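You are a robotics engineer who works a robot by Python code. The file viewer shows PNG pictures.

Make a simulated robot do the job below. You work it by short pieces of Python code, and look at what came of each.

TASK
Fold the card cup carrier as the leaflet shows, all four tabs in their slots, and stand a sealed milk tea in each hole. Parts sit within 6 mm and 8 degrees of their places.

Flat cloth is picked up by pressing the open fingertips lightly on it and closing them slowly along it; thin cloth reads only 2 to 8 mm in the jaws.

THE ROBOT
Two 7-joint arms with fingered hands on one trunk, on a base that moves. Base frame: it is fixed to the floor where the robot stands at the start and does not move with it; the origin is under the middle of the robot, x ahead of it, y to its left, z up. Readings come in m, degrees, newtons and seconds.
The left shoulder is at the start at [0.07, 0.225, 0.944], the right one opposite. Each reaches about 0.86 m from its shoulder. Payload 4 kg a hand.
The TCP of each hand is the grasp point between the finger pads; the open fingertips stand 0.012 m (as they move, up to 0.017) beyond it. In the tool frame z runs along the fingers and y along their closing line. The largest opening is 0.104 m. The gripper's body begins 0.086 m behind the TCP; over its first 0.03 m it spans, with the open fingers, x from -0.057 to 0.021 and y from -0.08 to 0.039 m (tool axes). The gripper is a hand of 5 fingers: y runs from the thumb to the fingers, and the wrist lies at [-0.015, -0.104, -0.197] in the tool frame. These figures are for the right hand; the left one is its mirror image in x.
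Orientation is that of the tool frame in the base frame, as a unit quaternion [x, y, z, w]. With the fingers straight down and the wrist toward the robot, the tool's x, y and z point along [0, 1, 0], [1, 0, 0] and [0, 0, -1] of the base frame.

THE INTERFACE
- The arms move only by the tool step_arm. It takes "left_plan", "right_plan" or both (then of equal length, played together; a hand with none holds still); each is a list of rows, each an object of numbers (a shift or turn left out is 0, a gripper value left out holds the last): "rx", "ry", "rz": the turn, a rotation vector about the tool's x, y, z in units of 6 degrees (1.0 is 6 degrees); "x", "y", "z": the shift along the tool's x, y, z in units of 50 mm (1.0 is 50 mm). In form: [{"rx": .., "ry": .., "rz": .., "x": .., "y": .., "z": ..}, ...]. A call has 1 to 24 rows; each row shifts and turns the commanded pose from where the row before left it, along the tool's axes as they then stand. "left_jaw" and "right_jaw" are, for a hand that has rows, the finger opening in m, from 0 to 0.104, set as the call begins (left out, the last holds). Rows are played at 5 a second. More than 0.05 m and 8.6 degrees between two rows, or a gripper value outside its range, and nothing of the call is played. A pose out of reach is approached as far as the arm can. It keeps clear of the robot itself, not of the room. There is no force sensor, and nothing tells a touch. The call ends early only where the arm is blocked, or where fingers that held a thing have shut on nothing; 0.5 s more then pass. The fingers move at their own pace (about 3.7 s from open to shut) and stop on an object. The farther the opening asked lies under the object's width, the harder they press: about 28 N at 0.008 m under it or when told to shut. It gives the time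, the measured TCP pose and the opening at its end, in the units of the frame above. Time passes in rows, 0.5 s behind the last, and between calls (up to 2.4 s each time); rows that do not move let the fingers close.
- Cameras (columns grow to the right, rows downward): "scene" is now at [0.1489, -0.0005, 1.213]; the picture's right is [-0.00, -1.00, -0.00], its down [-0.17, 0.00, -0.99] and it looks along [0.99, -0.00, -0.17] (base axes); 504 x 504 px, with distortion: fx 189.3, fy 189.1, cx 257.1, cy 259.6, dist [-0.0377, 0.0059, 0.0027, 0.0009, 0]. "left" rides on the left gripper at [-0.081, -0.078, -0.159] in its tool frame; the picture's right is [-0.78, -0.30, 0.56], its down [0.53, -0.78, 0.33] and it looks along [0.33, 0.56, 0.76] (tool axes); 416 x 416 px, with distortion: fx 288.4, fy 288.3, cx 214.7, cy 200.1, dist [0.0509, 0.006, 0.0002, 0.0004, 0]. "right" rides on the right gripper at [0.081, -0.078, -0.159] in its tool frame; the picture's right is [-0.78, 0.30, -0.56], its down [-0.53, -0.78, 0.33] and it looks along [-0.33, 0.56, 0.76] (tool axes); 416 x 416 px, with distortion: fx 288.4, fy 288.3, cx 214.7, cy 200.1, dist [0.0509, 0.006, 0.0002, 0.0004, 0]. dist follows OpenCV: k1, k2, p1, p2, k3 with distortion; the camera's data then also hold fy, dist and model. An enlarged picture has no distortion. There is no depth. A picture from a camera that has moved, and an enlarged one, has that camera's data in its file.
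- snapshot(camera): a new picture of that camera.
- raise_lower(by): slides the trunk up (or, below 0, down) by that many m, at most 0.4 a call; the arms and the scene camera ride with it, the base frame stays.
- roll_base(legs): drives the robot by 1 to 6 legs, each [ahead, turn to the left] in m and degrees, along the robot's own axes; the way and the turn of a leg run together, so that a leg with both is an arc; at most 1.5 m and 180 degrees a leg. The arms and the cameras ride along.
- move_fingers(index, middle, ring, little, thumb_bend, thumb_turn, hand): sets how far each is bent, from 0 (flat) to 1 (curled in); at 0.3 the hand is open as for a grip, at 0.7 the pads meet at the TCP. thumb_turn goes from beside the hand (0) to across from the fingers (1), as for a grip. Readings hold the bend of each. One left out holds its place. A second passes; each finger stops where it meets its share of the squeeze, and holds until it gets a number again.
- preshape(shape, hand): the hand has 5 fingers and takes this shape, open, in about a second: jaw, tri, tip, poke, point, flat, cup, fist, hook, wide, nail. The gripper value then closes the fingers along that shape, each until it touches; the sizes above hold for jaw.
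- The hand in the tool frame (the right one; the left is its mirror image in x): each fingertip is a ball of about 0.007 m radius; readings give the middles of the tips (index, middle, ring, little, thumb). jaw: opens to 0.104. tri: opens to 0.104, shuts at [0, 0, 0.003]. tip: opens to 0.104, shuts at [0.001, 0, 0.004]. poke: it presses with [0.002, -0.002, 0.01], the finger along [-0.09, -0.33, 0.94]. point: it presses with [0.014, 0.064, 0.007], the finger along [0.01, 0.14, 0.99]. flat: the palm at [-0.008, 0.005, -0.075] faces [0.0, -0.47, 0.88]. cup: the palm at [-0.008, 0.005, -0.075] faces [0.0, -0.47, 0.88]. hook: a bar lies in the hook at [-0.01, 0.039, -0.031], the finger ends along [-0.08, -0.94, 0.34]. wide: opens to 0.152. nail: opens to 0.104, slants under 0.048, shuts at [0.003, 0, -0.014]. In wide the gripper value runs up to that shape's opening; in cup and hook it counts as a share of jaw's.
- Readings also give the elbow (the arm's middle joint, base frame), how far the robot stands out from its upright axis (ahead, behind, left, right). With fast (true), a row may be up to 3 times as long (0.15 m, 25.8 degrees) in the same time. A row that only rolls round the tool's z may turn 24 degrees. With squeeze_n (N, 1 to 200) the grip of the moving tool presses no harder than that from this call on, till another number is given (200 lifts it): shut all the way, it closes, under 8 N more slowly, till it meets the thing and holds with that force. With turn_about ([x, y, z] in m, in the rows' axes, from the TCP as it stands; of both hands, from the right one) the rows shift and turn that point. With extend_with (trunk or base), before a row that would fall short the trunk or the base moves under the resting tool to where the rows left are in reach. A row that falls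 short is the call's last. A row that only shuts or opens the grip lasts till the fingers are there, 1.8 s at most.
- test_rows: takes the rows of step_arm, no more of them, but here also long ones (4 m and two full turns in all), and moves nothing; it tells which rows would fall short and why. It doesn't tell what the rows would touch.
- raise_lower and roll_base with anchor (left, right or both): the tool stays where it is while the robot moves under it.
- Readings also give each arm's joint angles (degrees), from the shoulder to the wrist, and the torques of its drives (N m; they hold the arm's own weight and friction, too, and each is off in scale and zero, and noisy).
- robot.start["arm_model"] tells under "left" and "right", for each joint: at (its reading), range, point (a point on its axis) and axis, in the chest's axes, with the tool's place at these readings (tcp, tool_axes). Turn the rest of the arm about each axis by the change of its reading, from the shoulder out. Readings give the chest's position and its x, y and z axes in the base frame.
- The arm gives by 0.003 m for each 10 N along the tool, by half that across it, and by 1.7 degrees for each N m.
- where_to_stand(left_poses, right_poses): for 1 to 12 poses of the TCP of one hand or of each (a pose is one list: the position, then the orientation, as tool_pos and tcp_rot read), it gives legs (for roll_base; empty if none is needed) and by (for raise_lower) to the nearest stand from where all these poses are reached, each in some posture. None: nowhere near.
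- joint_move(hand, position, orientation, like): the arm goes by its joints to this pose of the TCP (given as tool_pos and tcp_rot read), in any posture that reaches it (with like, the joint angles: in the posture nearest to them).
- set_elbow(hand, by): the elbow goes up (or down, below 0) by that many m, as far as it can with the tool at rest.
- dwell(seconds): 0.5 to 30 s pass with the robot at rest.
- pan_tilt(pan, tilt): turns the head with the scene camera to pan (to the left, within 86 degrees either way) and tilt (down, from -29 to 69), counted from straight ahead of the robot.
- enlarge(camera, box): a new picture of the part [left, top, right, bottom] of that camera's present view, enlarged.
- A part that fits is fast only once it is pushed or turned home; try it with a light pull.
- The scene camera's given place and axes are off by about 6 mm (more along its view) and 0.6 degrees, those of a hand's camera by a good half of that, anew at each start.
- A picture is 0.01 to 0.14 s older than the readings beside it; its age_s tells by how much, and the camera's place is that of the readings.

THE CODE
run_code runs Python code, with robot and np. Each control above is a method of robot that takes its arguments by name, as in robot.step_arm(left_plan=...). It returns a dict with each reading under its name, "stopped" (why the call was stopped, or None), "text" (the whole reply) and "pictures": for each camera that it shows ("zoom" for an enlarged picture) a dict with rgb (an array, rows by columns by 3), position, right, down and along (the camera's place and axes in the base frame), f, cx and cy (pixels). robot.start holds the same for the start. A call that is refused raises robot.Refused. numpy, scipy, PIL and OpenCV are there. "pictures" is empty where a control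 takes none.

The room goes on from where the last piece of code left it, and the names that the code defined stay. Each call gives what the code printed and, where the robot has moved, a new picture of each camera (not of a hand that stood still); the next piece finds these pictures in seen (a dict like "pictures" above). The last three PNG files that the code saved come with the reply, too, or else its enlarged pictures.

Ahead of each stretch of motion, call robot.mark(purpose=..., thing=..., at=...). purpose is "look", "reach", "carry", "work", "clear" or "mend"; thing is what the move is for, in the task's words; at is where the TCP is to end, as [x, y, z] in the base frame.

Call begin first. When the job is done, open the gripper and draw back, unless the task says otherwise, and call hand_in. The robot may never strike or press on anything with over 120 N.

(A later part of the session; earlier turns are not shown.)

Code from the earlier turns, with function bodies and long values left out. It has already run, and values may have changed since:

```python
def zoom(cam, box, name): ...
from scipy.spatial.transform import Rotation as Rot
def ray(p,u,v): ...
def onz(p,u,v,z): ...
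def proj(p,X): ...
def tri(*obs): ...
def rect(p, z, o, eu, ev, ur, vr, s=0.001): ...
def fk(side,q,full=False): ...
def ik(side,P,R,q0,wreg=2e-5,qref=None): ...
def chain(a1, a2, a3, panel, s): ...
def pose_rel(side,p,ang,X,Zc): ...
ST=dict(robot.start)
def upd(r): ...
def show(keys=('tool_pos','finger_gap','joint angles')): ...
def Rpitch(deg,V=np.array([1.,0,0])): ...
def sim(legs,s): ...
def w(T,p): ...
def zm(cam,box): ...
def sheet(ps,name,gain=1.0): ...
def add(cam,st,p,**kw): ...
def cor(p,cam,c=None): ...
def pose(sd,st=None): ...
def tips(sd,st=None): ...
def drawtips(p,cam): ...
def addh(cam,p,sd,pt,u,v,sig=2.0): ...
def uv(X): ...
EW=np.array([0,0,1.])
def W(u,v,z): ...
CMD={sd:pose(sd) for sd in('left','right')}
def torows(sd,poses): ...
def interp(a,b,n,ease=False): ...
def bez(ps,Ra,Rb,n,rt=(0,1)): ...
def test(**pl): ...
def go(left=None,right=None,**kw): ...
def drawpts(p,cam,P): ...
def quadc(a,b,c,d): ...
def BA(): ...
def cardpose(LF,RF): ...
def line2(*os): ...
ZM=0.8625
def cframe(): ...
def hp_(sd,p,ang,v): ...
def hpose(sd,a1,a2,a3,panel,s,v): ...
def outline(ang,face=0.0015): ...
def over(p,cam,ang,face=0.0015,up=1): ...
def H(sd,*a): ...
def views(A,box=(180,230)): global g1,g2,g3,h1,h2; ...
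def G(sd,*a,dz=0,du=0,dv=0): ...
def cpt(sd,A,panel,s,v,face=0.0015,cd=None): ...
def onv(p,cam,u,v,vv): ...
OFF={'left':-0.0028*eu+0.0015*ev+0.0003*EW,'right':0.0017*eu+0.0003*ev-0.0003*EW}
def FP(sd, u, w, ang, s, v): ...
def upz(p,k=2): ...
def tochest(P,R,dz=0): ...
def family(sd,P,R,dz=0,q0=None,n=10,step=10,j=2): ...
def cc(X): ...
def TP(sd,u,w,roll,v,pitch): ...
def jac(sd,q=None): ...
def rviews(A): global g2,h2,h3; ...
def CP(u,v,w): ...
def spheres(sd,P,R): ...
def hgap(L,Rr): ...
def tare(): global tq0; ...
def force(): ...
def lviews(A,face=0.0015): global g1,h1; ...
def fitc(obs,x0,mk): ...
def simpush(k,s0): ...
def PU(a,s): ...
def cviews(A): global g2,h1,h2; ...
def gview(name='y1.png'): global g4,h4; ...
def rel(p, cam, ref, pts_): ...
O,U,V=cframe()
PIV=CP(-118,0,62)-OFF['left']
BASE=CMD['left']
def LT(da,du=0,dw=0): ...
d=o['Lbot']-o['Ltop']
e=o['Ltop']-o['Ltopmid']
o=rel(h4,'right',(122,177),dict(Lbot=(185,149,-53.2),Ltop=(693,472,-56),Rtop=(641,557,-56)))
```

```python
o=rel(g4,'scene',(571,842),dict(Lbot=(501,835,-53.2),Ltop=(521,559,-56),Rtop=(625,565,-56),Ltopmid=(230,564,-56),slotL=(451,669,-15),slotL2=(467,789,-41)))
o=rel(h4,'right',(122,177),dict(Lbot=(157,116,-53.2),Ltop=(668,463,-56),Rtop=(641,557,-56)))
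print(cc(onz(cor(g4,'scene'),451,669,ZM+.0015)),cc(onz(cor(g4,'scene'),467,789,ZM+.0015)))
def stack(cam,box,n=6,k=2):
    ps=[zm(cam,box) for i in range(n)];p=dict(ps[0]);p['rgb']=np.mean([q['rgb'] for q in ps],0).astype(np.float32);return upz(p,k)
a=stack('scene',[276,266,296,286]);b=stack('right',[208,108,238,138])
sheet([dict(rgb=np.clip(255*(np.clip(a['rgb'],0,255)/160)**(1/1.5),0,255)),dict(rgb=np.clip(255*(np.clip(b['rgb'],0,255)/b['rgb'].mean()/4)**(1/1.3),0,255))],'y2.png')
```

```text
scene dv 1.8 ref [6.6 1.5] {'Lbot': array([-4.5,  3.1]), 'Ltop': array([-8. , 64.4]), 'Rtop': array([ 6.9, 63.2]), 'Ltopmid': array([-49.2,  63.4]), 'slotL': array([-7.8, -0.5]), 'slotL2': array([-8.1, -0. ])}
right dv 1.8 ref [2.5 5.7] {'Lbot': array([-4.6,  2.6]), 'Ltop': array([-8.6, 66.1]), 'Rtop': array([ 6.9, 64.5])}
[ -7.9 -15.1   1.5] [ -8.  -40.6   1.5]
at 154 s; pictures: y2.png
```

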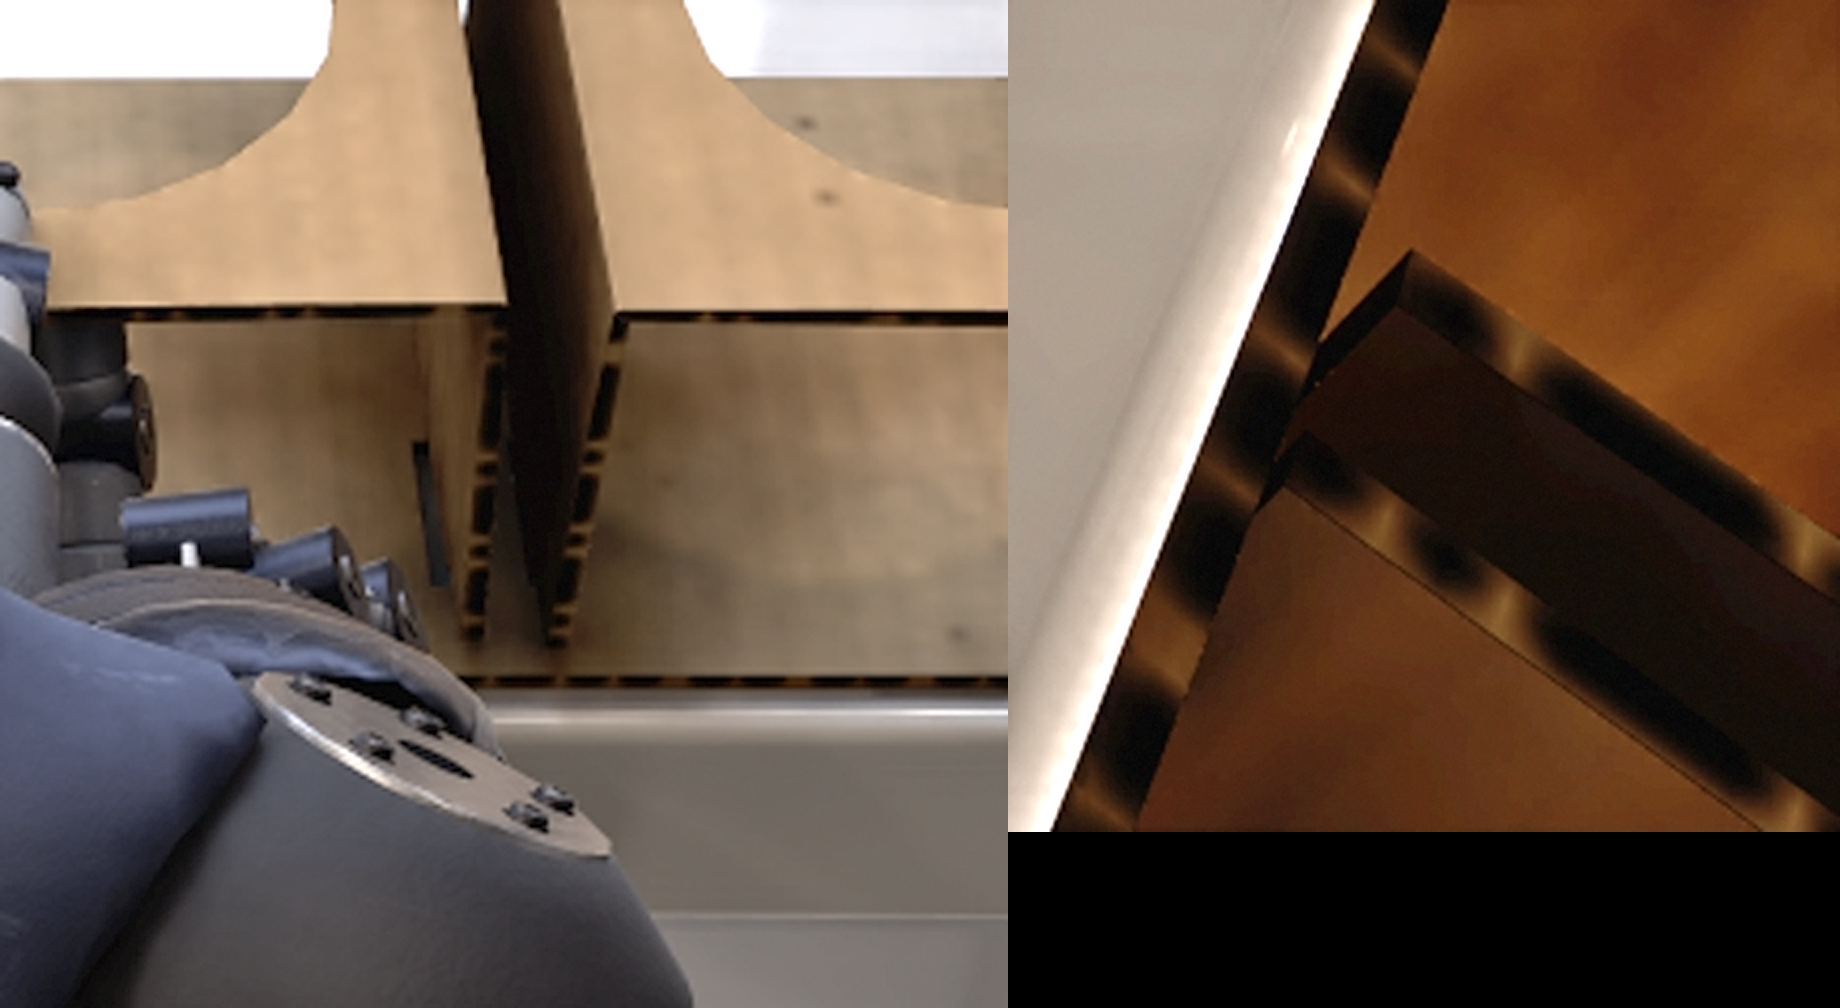

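```python
def fine():
    a=stack('scene',[276,266,296,286],4);b=stack('right',[208,108,238,138],4)
    sheet([dict(rgb=np.clip(255*(np.clip(a['rgb'],0,255)/160)**(1/1.5),0,255)),dict(rgb=np.clip(255*(np.clip(b['rgb'],0,255)/b['rgb'].mean()/4)**(1/1.3),0,255))],'y2.png')
go([LT(7.3,-0.5,0),LT(7.3,-1.2,0),LT(7.6,-1.3,-0.4),LT(8.2,-1.2,-1.2),LT(8.8,-1.0,-1.8)]);force();gview();fine()
```

```text
left at [-0.1812 -0.1165  0.9259] err mm [-1.9  1.2  3.4] deg [0.3 0.2 0.1] gap 0.0 q [91.0, 3.1, -117.5, 97.1, 31.1, -77.3, -65.2] tq [12.19, -0.48, 5.93, 0.77, -0.07, -0.02, 0.08]
t 154.9 chest [0.1307, -0.3325, 1.1713] ["left joints allow a turn about the tool's z of: [60.0, -220.0]"]
left F [-0.3  0.3  3.6] tcp [-74.3 -48.5  63.4] [[-0.0074, 0.0053, 0.0033], [0.0086, 0.0054, 0.0029]] [0.002, -0.0069, 0.0013]
right F [ 0.6 -0.2 -1.1] tcp [111.2 -49.5  32.3] [[0.0089, 0.0038, 0.0038], [-0.0077, 0.0048, 0.003]] [0.0005, -0.0085, 0.0022]
at 155 s; pictures: scene, left, y1.png, y2.png
```

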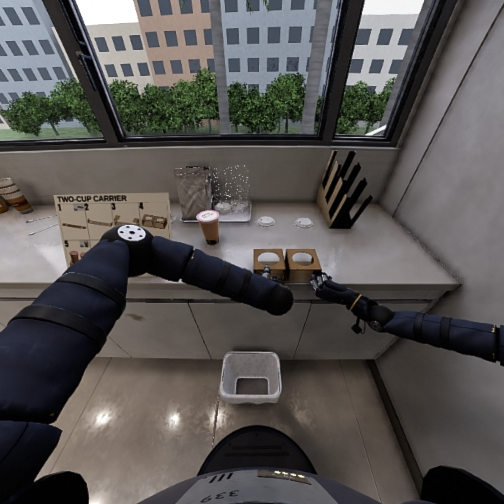

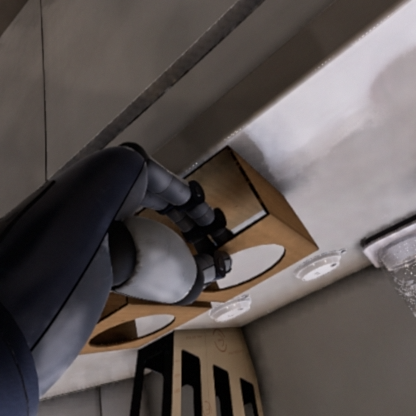

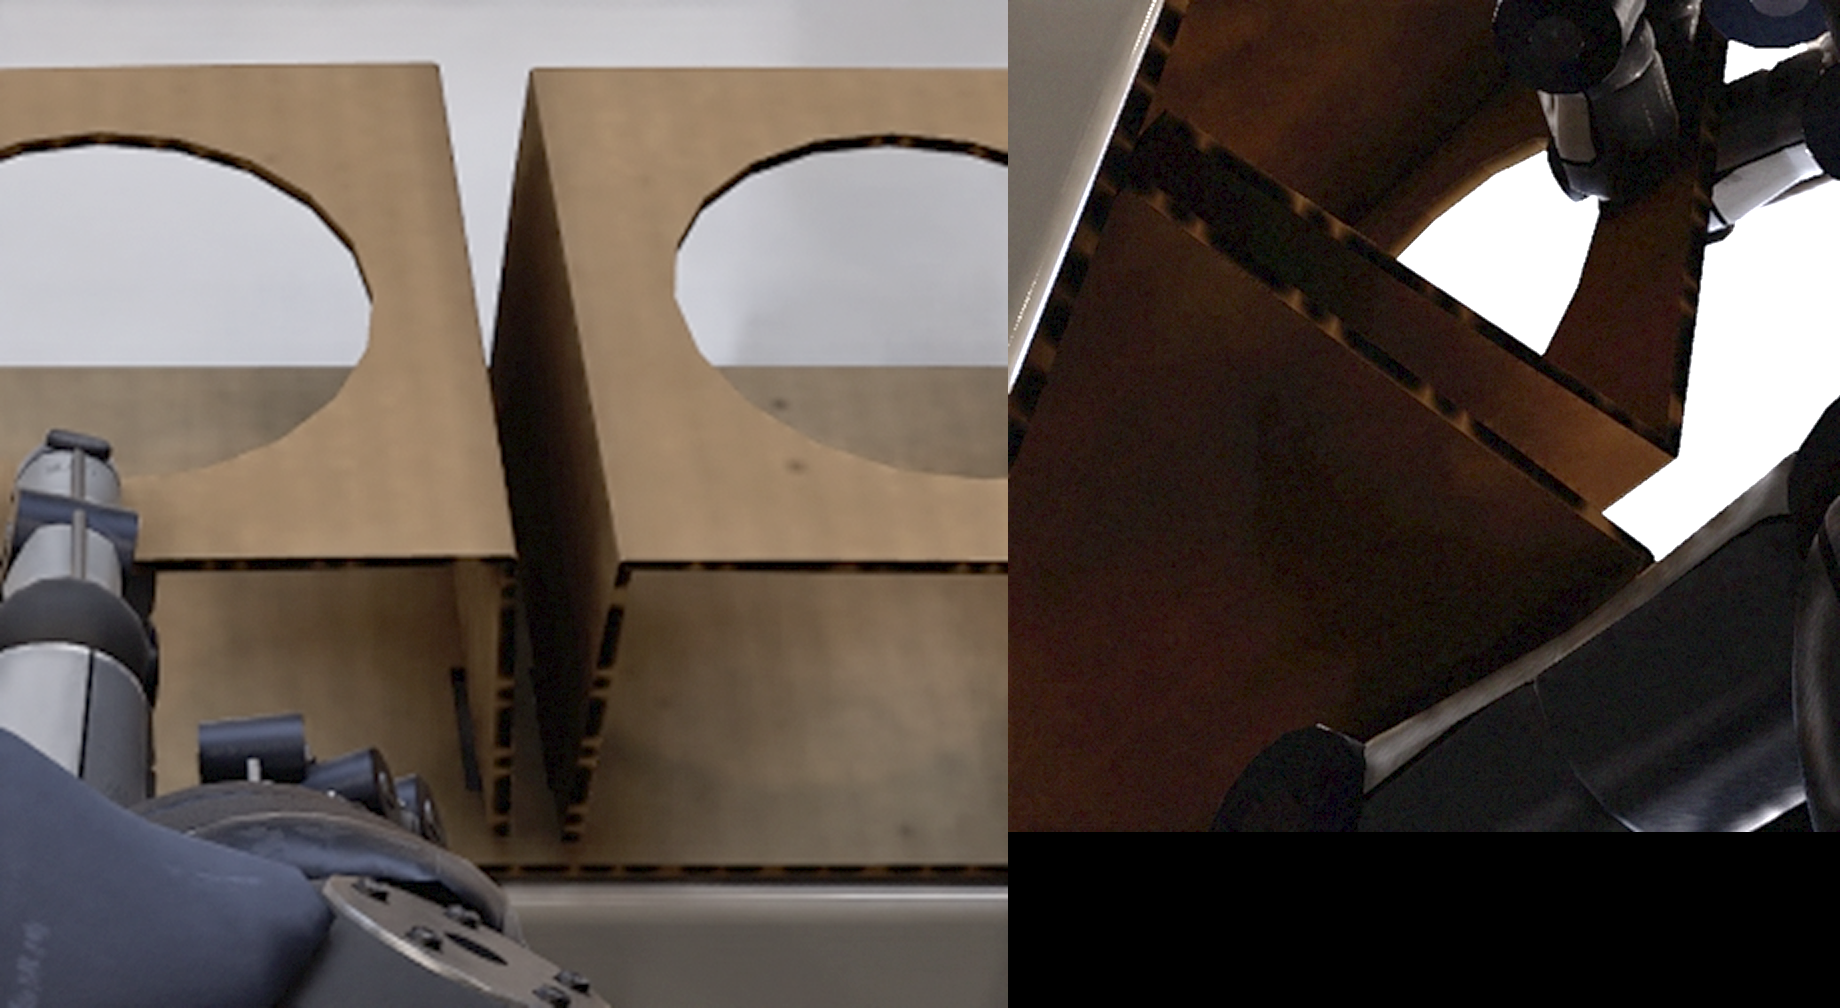

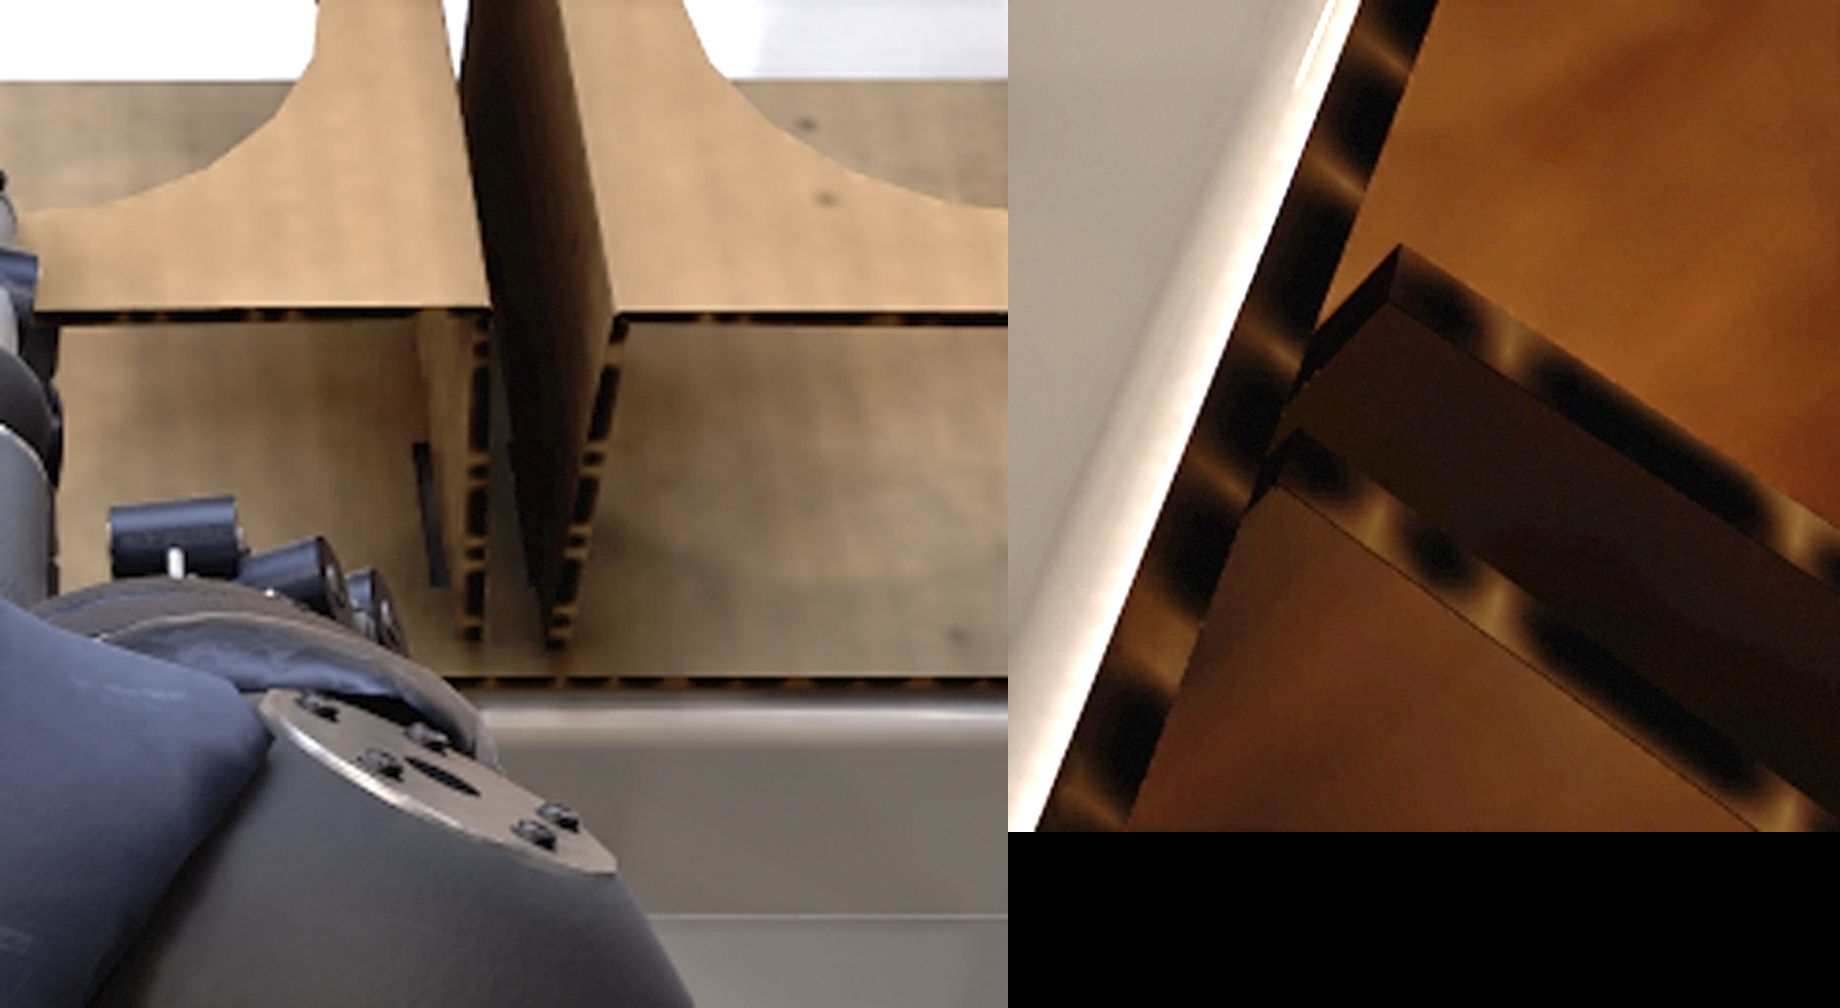

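```python
go([LT(7.5,-1.0,0),LT(6.6,-1.0,0.6)]);force();gview();fine()
```

```text
left at [-0.1813 -0.1171  0.9261] err mm [-1.9  0.6 -0.4] deg [-0.1  0.2  0.1] gap 0.0 q [90.9, 4.1, -116.8, 97.9, 30.7, -76.2, -64.1] tq [14.18, -0.06, 7.24, 0.77, -0.99, -0.38, 0.09]
t 155.5 chest [0.1313, -0.3323, 1.1712] ["left joints allow a turn about the tool's z of: [60.0, -220.0]"]
left F [-0.3  0.6 -1. ] tcp [-74.4 -49.1  63.6] [[-0.0074, 0.0053, 0.0033], [0.0086, 0.0054, 0.0029]] [0.002, -0.0069, 0.0013]
right F [ 0.3 -0.   0.1] tcp [110.9 -48.9  32.6] [[0.0089, 0.0038, 0.0038], [-0.0077, 0.0048, 0.003]] [0.0005, -0.0085, 0.0022]
at 156 s; pictures: scene, left, y1.png, y2.png
```

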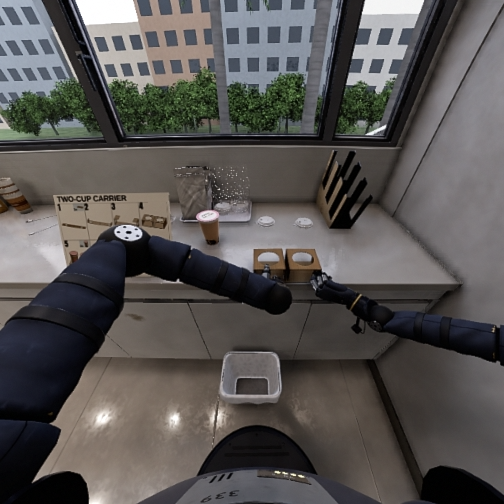

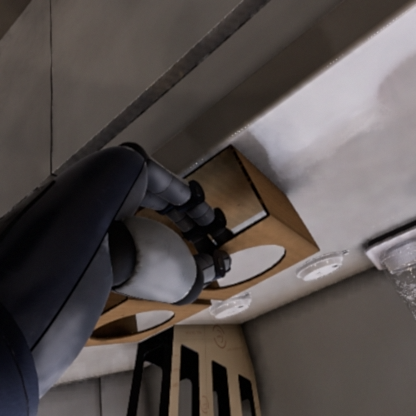

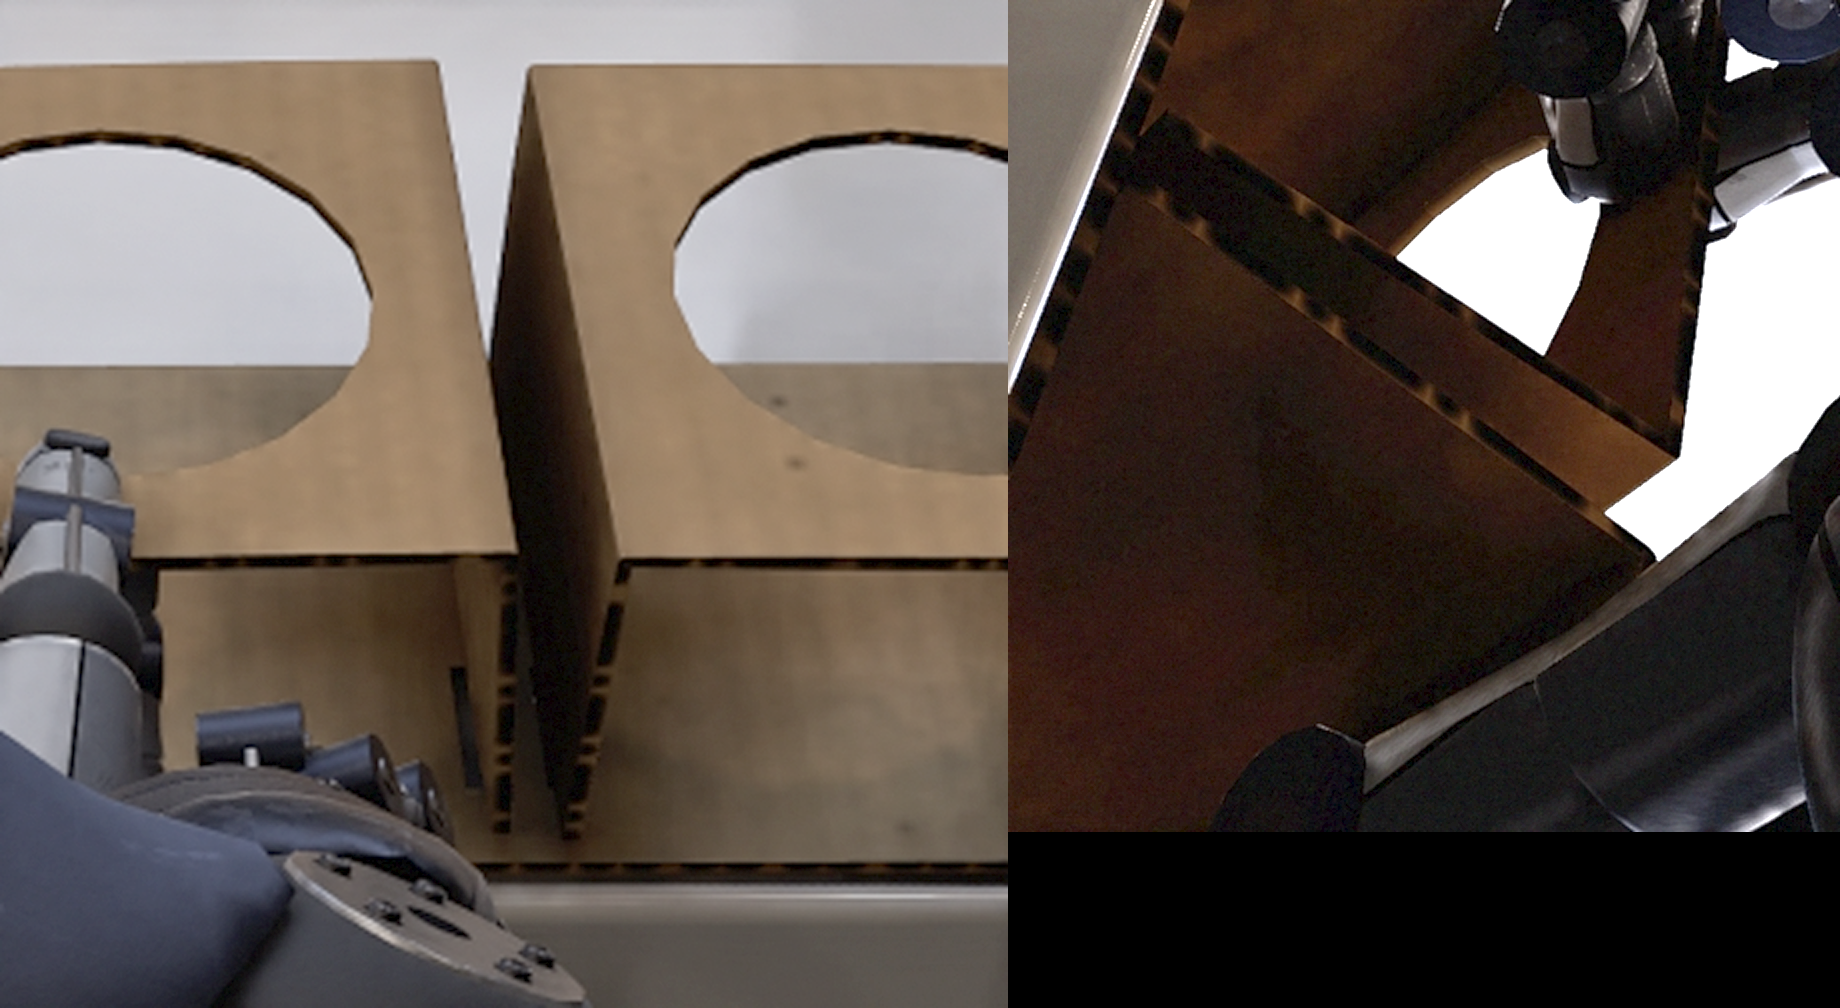

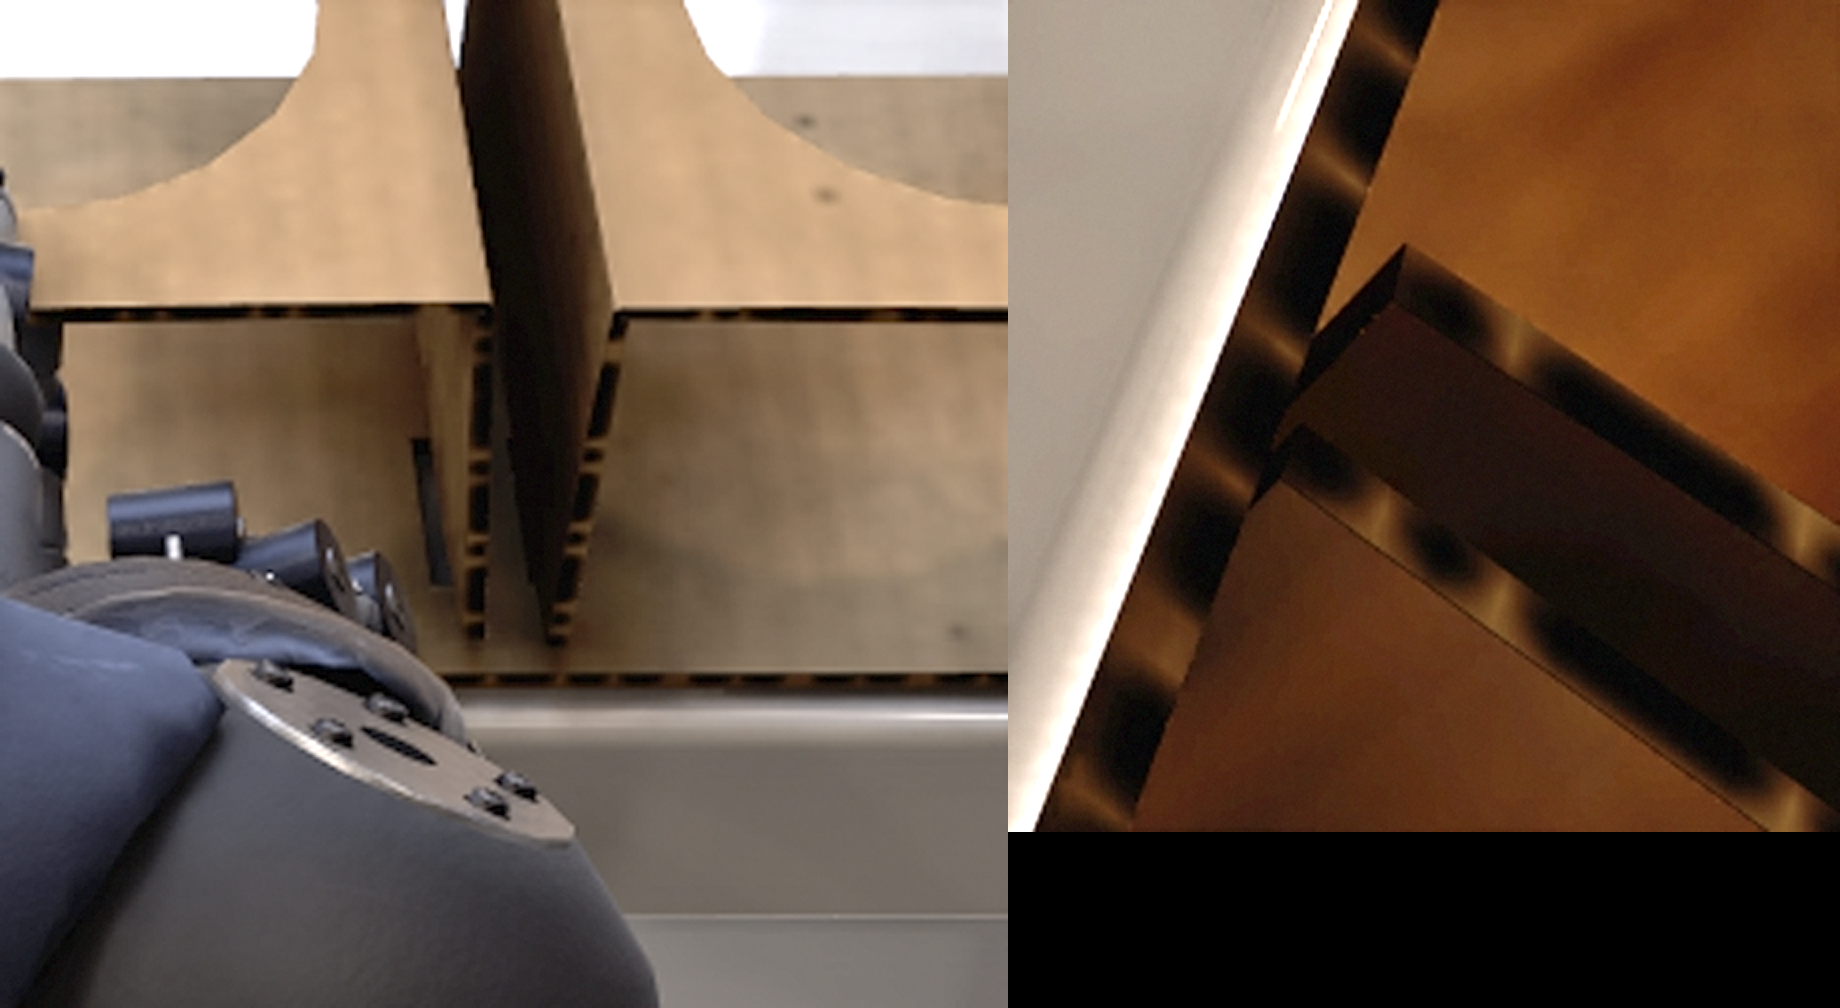

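```python
go([LT(6.0,-1.0,1.0),LT(5.5,-1.0,1.2)]);force();gview();fine()
```

```text
left at [-0.1815 -0.1164  0.9281] err mm [-2.1  1.3  0.1] deg [0.2 0.3 0.2] gap 0.0011 q [90.9, 4.4, -116.5, 98.3, 30.1, -76.0, -63.4] tq [15.09, -0.52, 6.76, 0.59, -0.82, -0.39, 0.05]
t 156.4 chest [0.1311, -0.3325, 1.1713] ["left joints allow a turn about the tool's z of: [60.0, -210.0]"]
left F [-0.2  0.5 -0.9] tcp [-74.6 -48.4  65.6] [[-0.0074, 0.0053, 0.0033], [0.0139, 0.0049, 0.0021]] [0.003, -0.0072, 0.0022]
right F [ 0.1 -0.1  0.1] tcp [111.2 -49.2  32.5] [[0.0089, 0.0038, 0.0038], [-0.0089, 0.0043, 0.0041]] [0.0005, -0.0085, 0.0022]
at 156 s; pictures: scene, y1.png, y2.png
```

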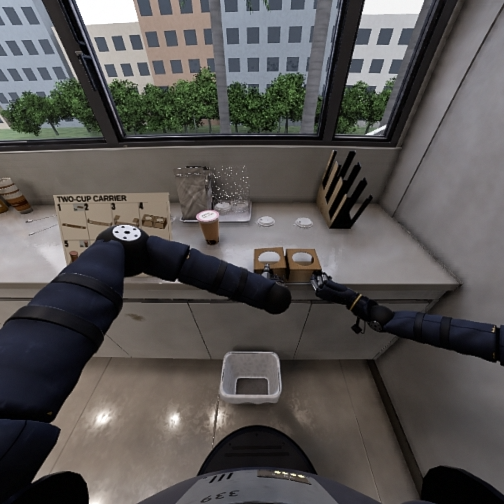

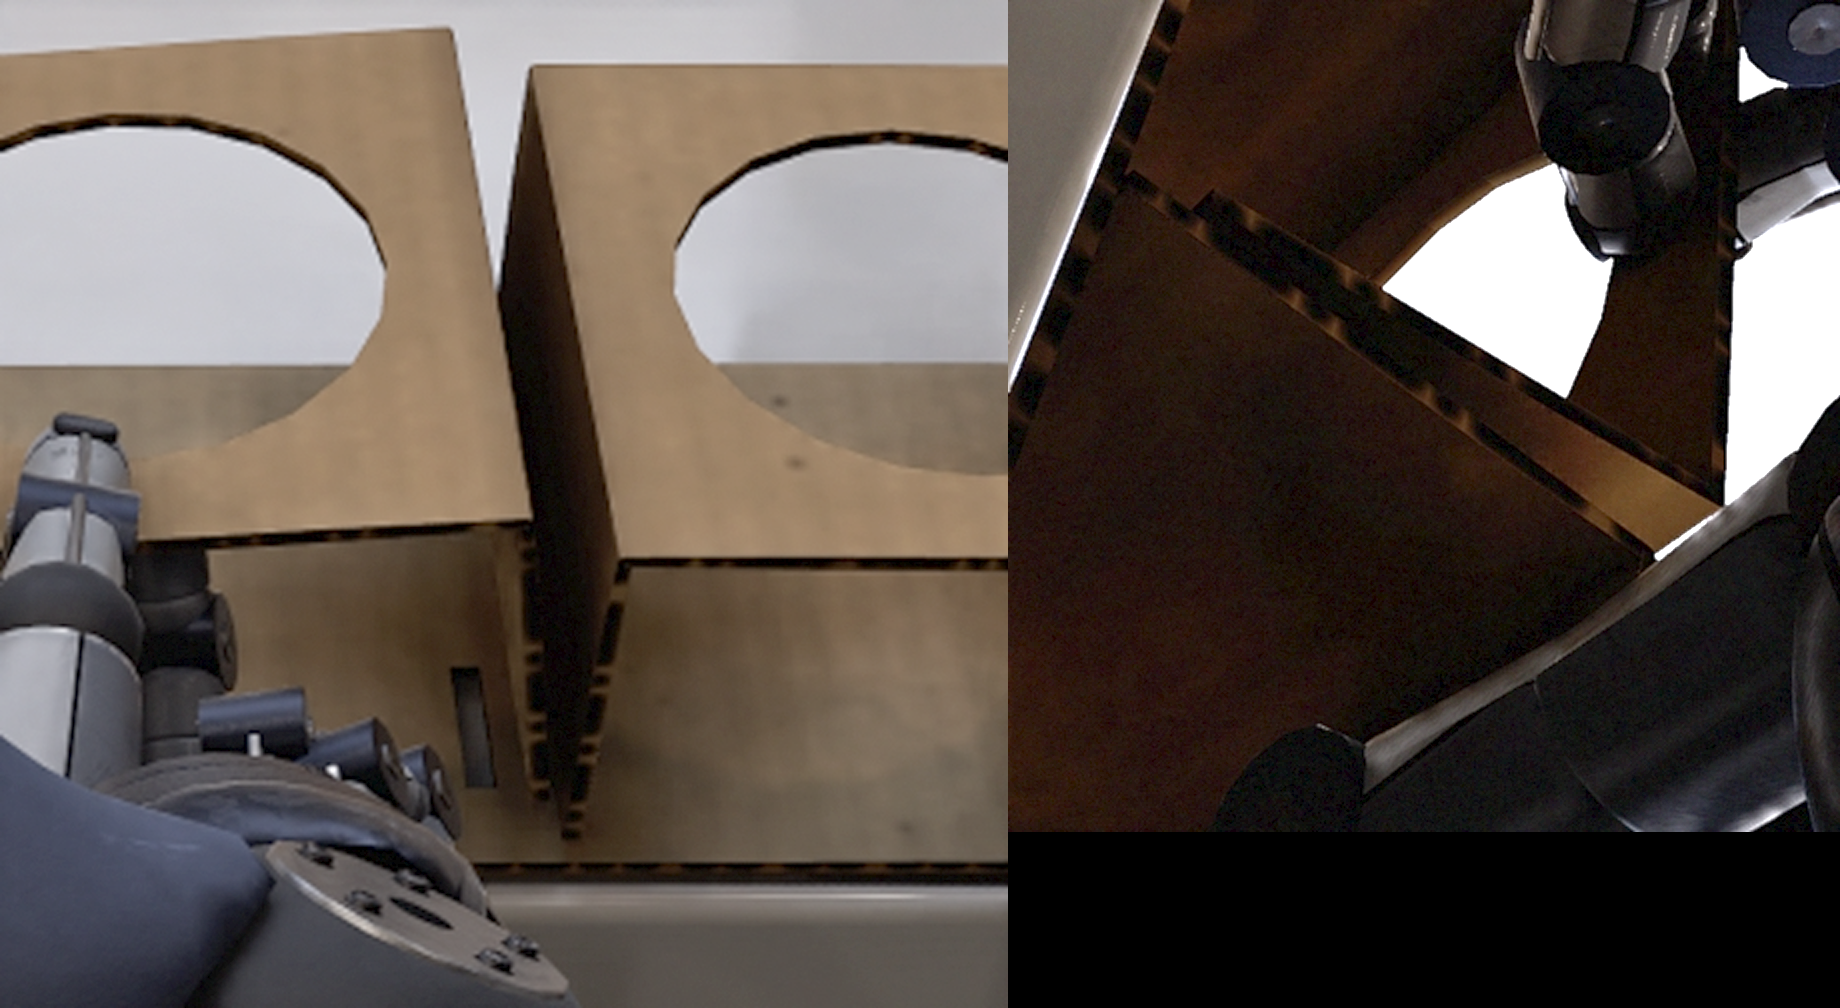

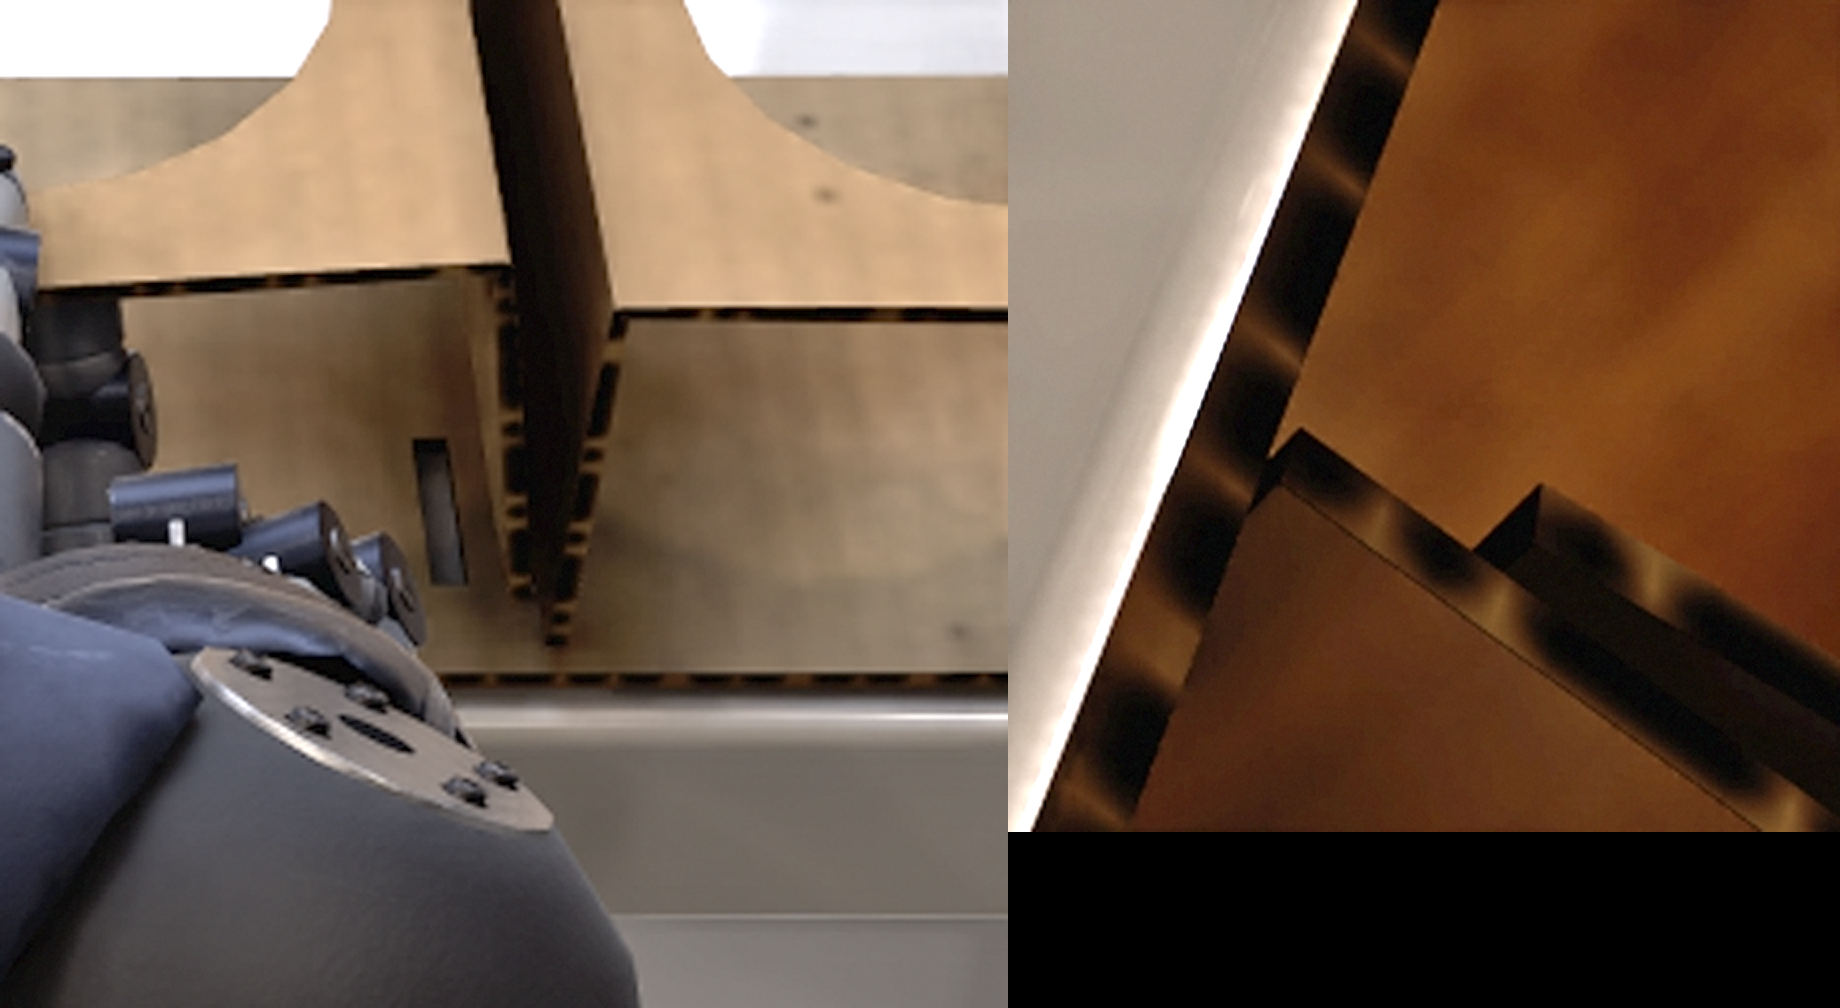

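```python
def samp(n,name='y3.png',dt=0.5):
    ims=[]
    for i in range(n):
        if i: upd(robot.dwell(seconds=dt))
        print(ST['clock'],ST['left_fingertips'][:2],ST['left_fingertips'][4],ST['left_finger_gap']);ims.append(zm('scene',[264,246,306,288]))
    sheet(ims,name,1.6);return ims
go([LT(5.8,-1.0,0.8)],left_jaw=0,squeeze_n=10)
ims=samp(3)
```

```text
left at [-0.1801 -0.1164  0.927 ] err mm [-0.7  1.3 -0.3] deg [ 0.2  0.2 -0. ] gap 0.0003 q [90.8, 4.4, -116.6, 98.2, 30.0, -76.0, -63.4] tq [14.45, -0.25, 7.02, 0.24, -0.79, -0.35, -0.02]
t 157.1 chest [0.1312, -0.3324, 1.1713] ["left joints allow a turn about the tool's z of: [60.0, -220.0]"]
157.1 [[-0.0081, 0.0055, 0.0036], [0.0091, 0.0062, 0.0038]] [0.0016, -0.0072, 0.0013] 0.0003
157.6 [[-0.0083, 0.0053, 0.0039], [0.0084, 0.0056, 0.0027]] [0.002, -0.0075, 0.0032] 0.0003
158.1 [[-0.0083, 0.0053, 0.0039], [0.0084, 0.0056, 0.0027]] [0.0005, -0.0083, 0.0029] 0.0003
at 158 s; pictures: scene, y3.png
```

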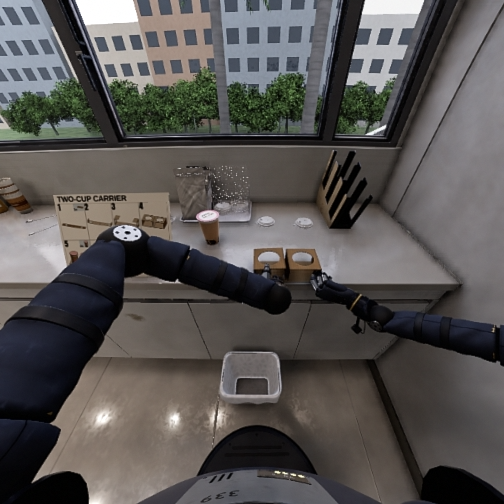

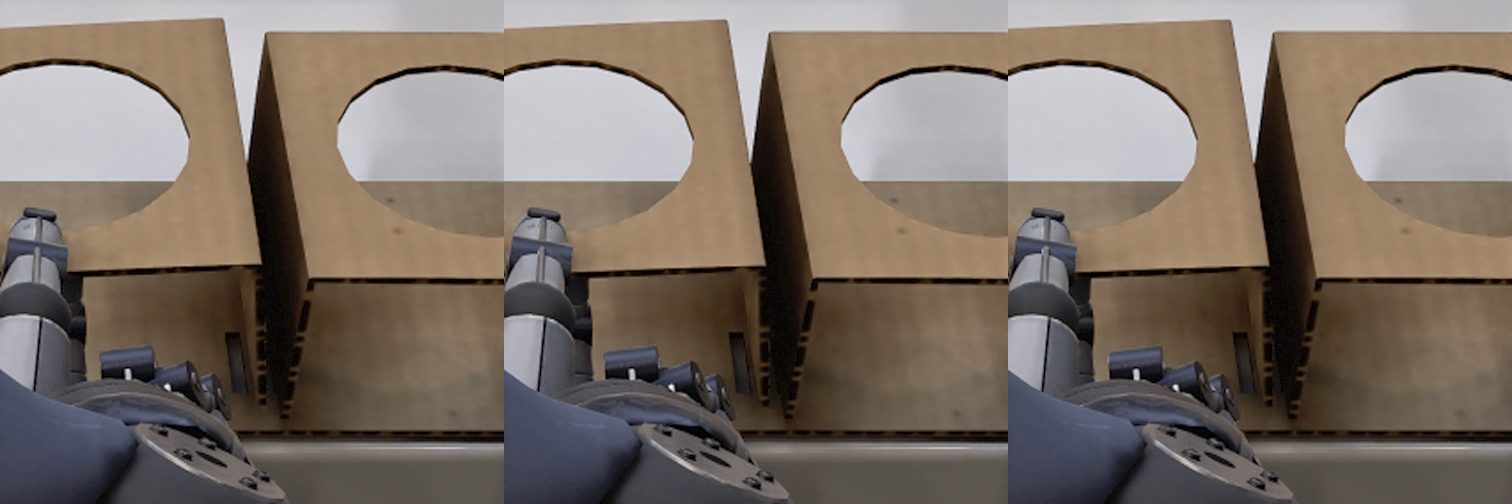

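```python
gview()
o=rel(g4,'scene',(571,839),dict(Lbot=(522,812,-53.2),Ltop=(514,537,-56),Rtop=(624,563,-56),Ltopmid=(200,548,-56)))
d=o['Lbot']-o['Ltop'];e=o['Ltop']-o['Ltopmid'];print('lean',np.degrees(np.arctan2(d[0],-d[1])),np.linalg.norm(d),'top',np.degrees(np.arctan2(e[1],e[0])))
```

```text
scene dv 2.5 ref [6.7 1.5] {'Lbot': array([-1.7,  7.6]), 'Ltop': array([-9.3, 68.2]), 'Rtop': array([ 6.8, 63. ]), 'Ltopmid': array([-53.6,  66. ])}
lean 7.148288394540405 61.074708349692514 top 2.8430529032111918
at 158 s; pictures: y1.png
```

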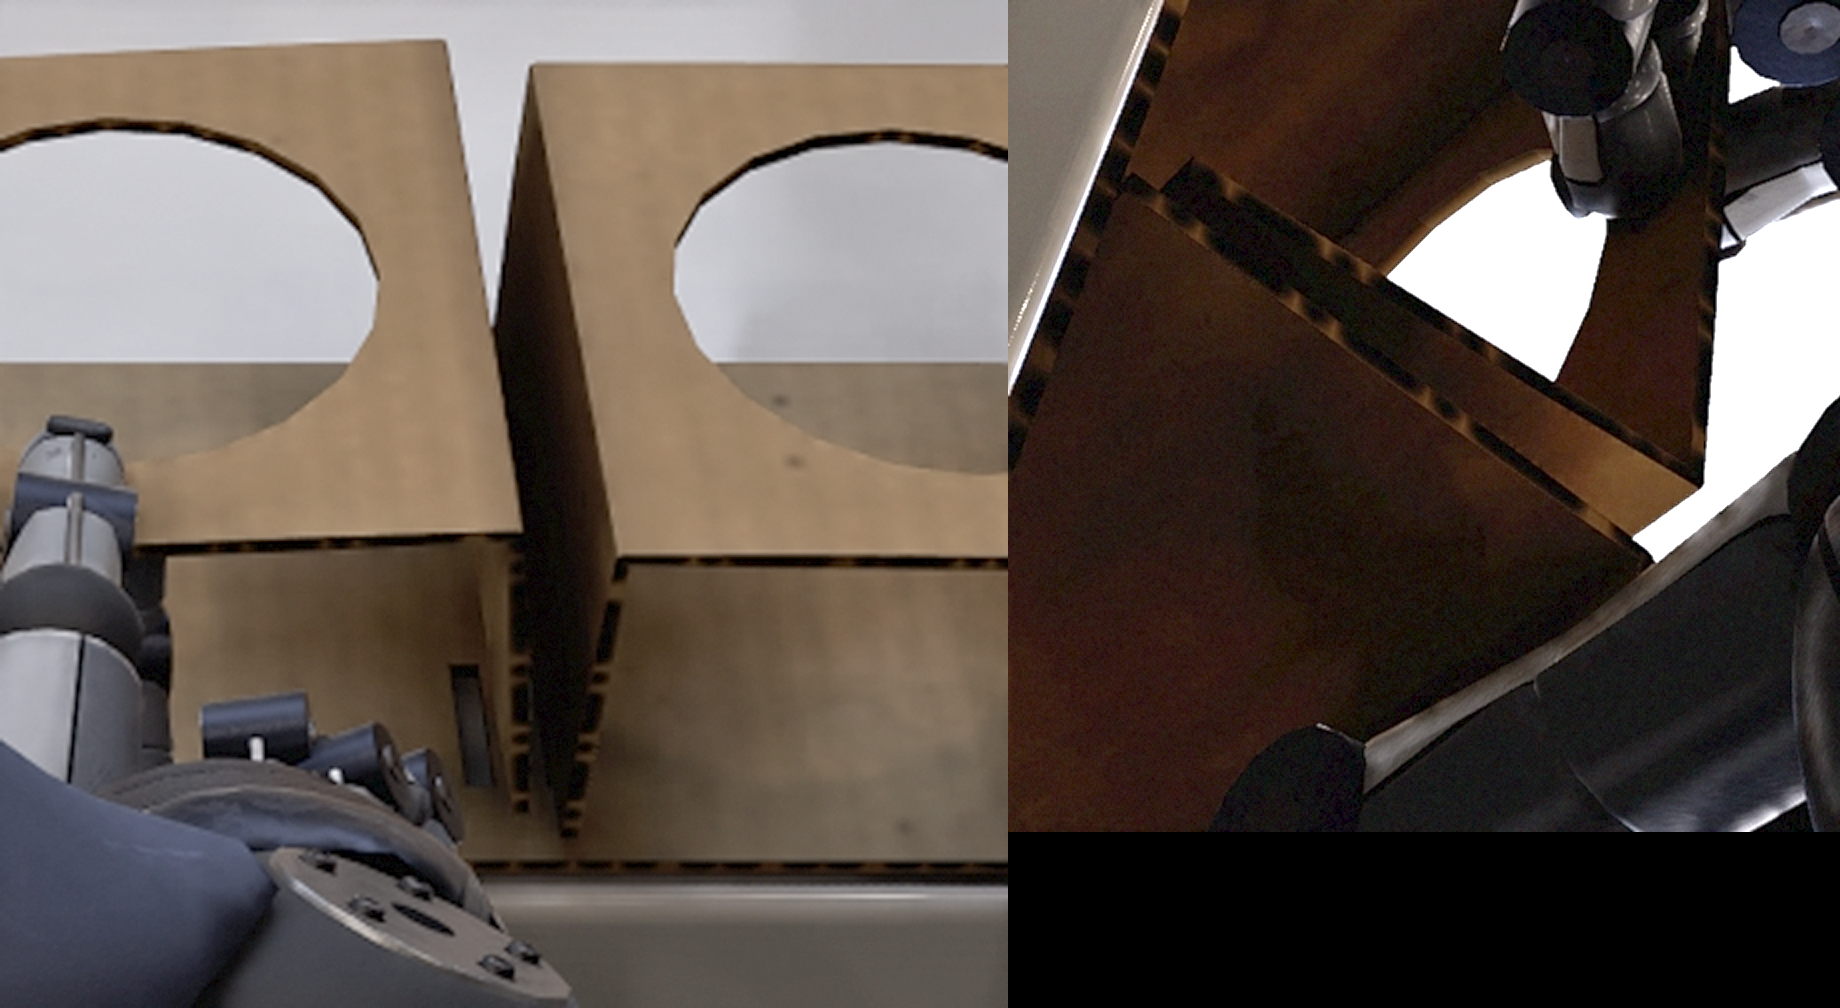

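```python
go([LT(6.2,-2.0,0.8),LT(6.9,-2.8,0.8),LT(7.5,-2.8,0.8)]);force();fine()
```

```text
left at [-0.1831 -0.1172  0.9271] err mm [-1.9  0.5  1. ] deg [ 0.3 -0.   0.1] gap 0.0004 q [90.9, 3.8, -117.1, 97.7, 30.8, -77.0, -64.4] tq [15.39, -0.31, 6.65, 0.48, -0.73, -0.53, 0.03]
t 158.9 chest [0.1313, -0.3325, 1.1713] ["left joints allow a turn about the tool's z of: [60.0, -220.0]"]
left F [ 0.4  0.7 -1.1] tcp [-76.2 -49.2  64.6] [[-0.0083, 0.0053, 0.0039], [0.0084, 0.0056, 0.0027]] [0.0005, -0.0083, 0.0029]
right F [-0.2 -0.1 -0.1] tcp [111.  -49.   32.3] [[0.0089, 0.0038, 0.0038], [-0.0089, 0.0043, 0.0041]] [0.0005, -0.0085, 0.0022]
at 159 s; pictures: scene, left, y2.png
```

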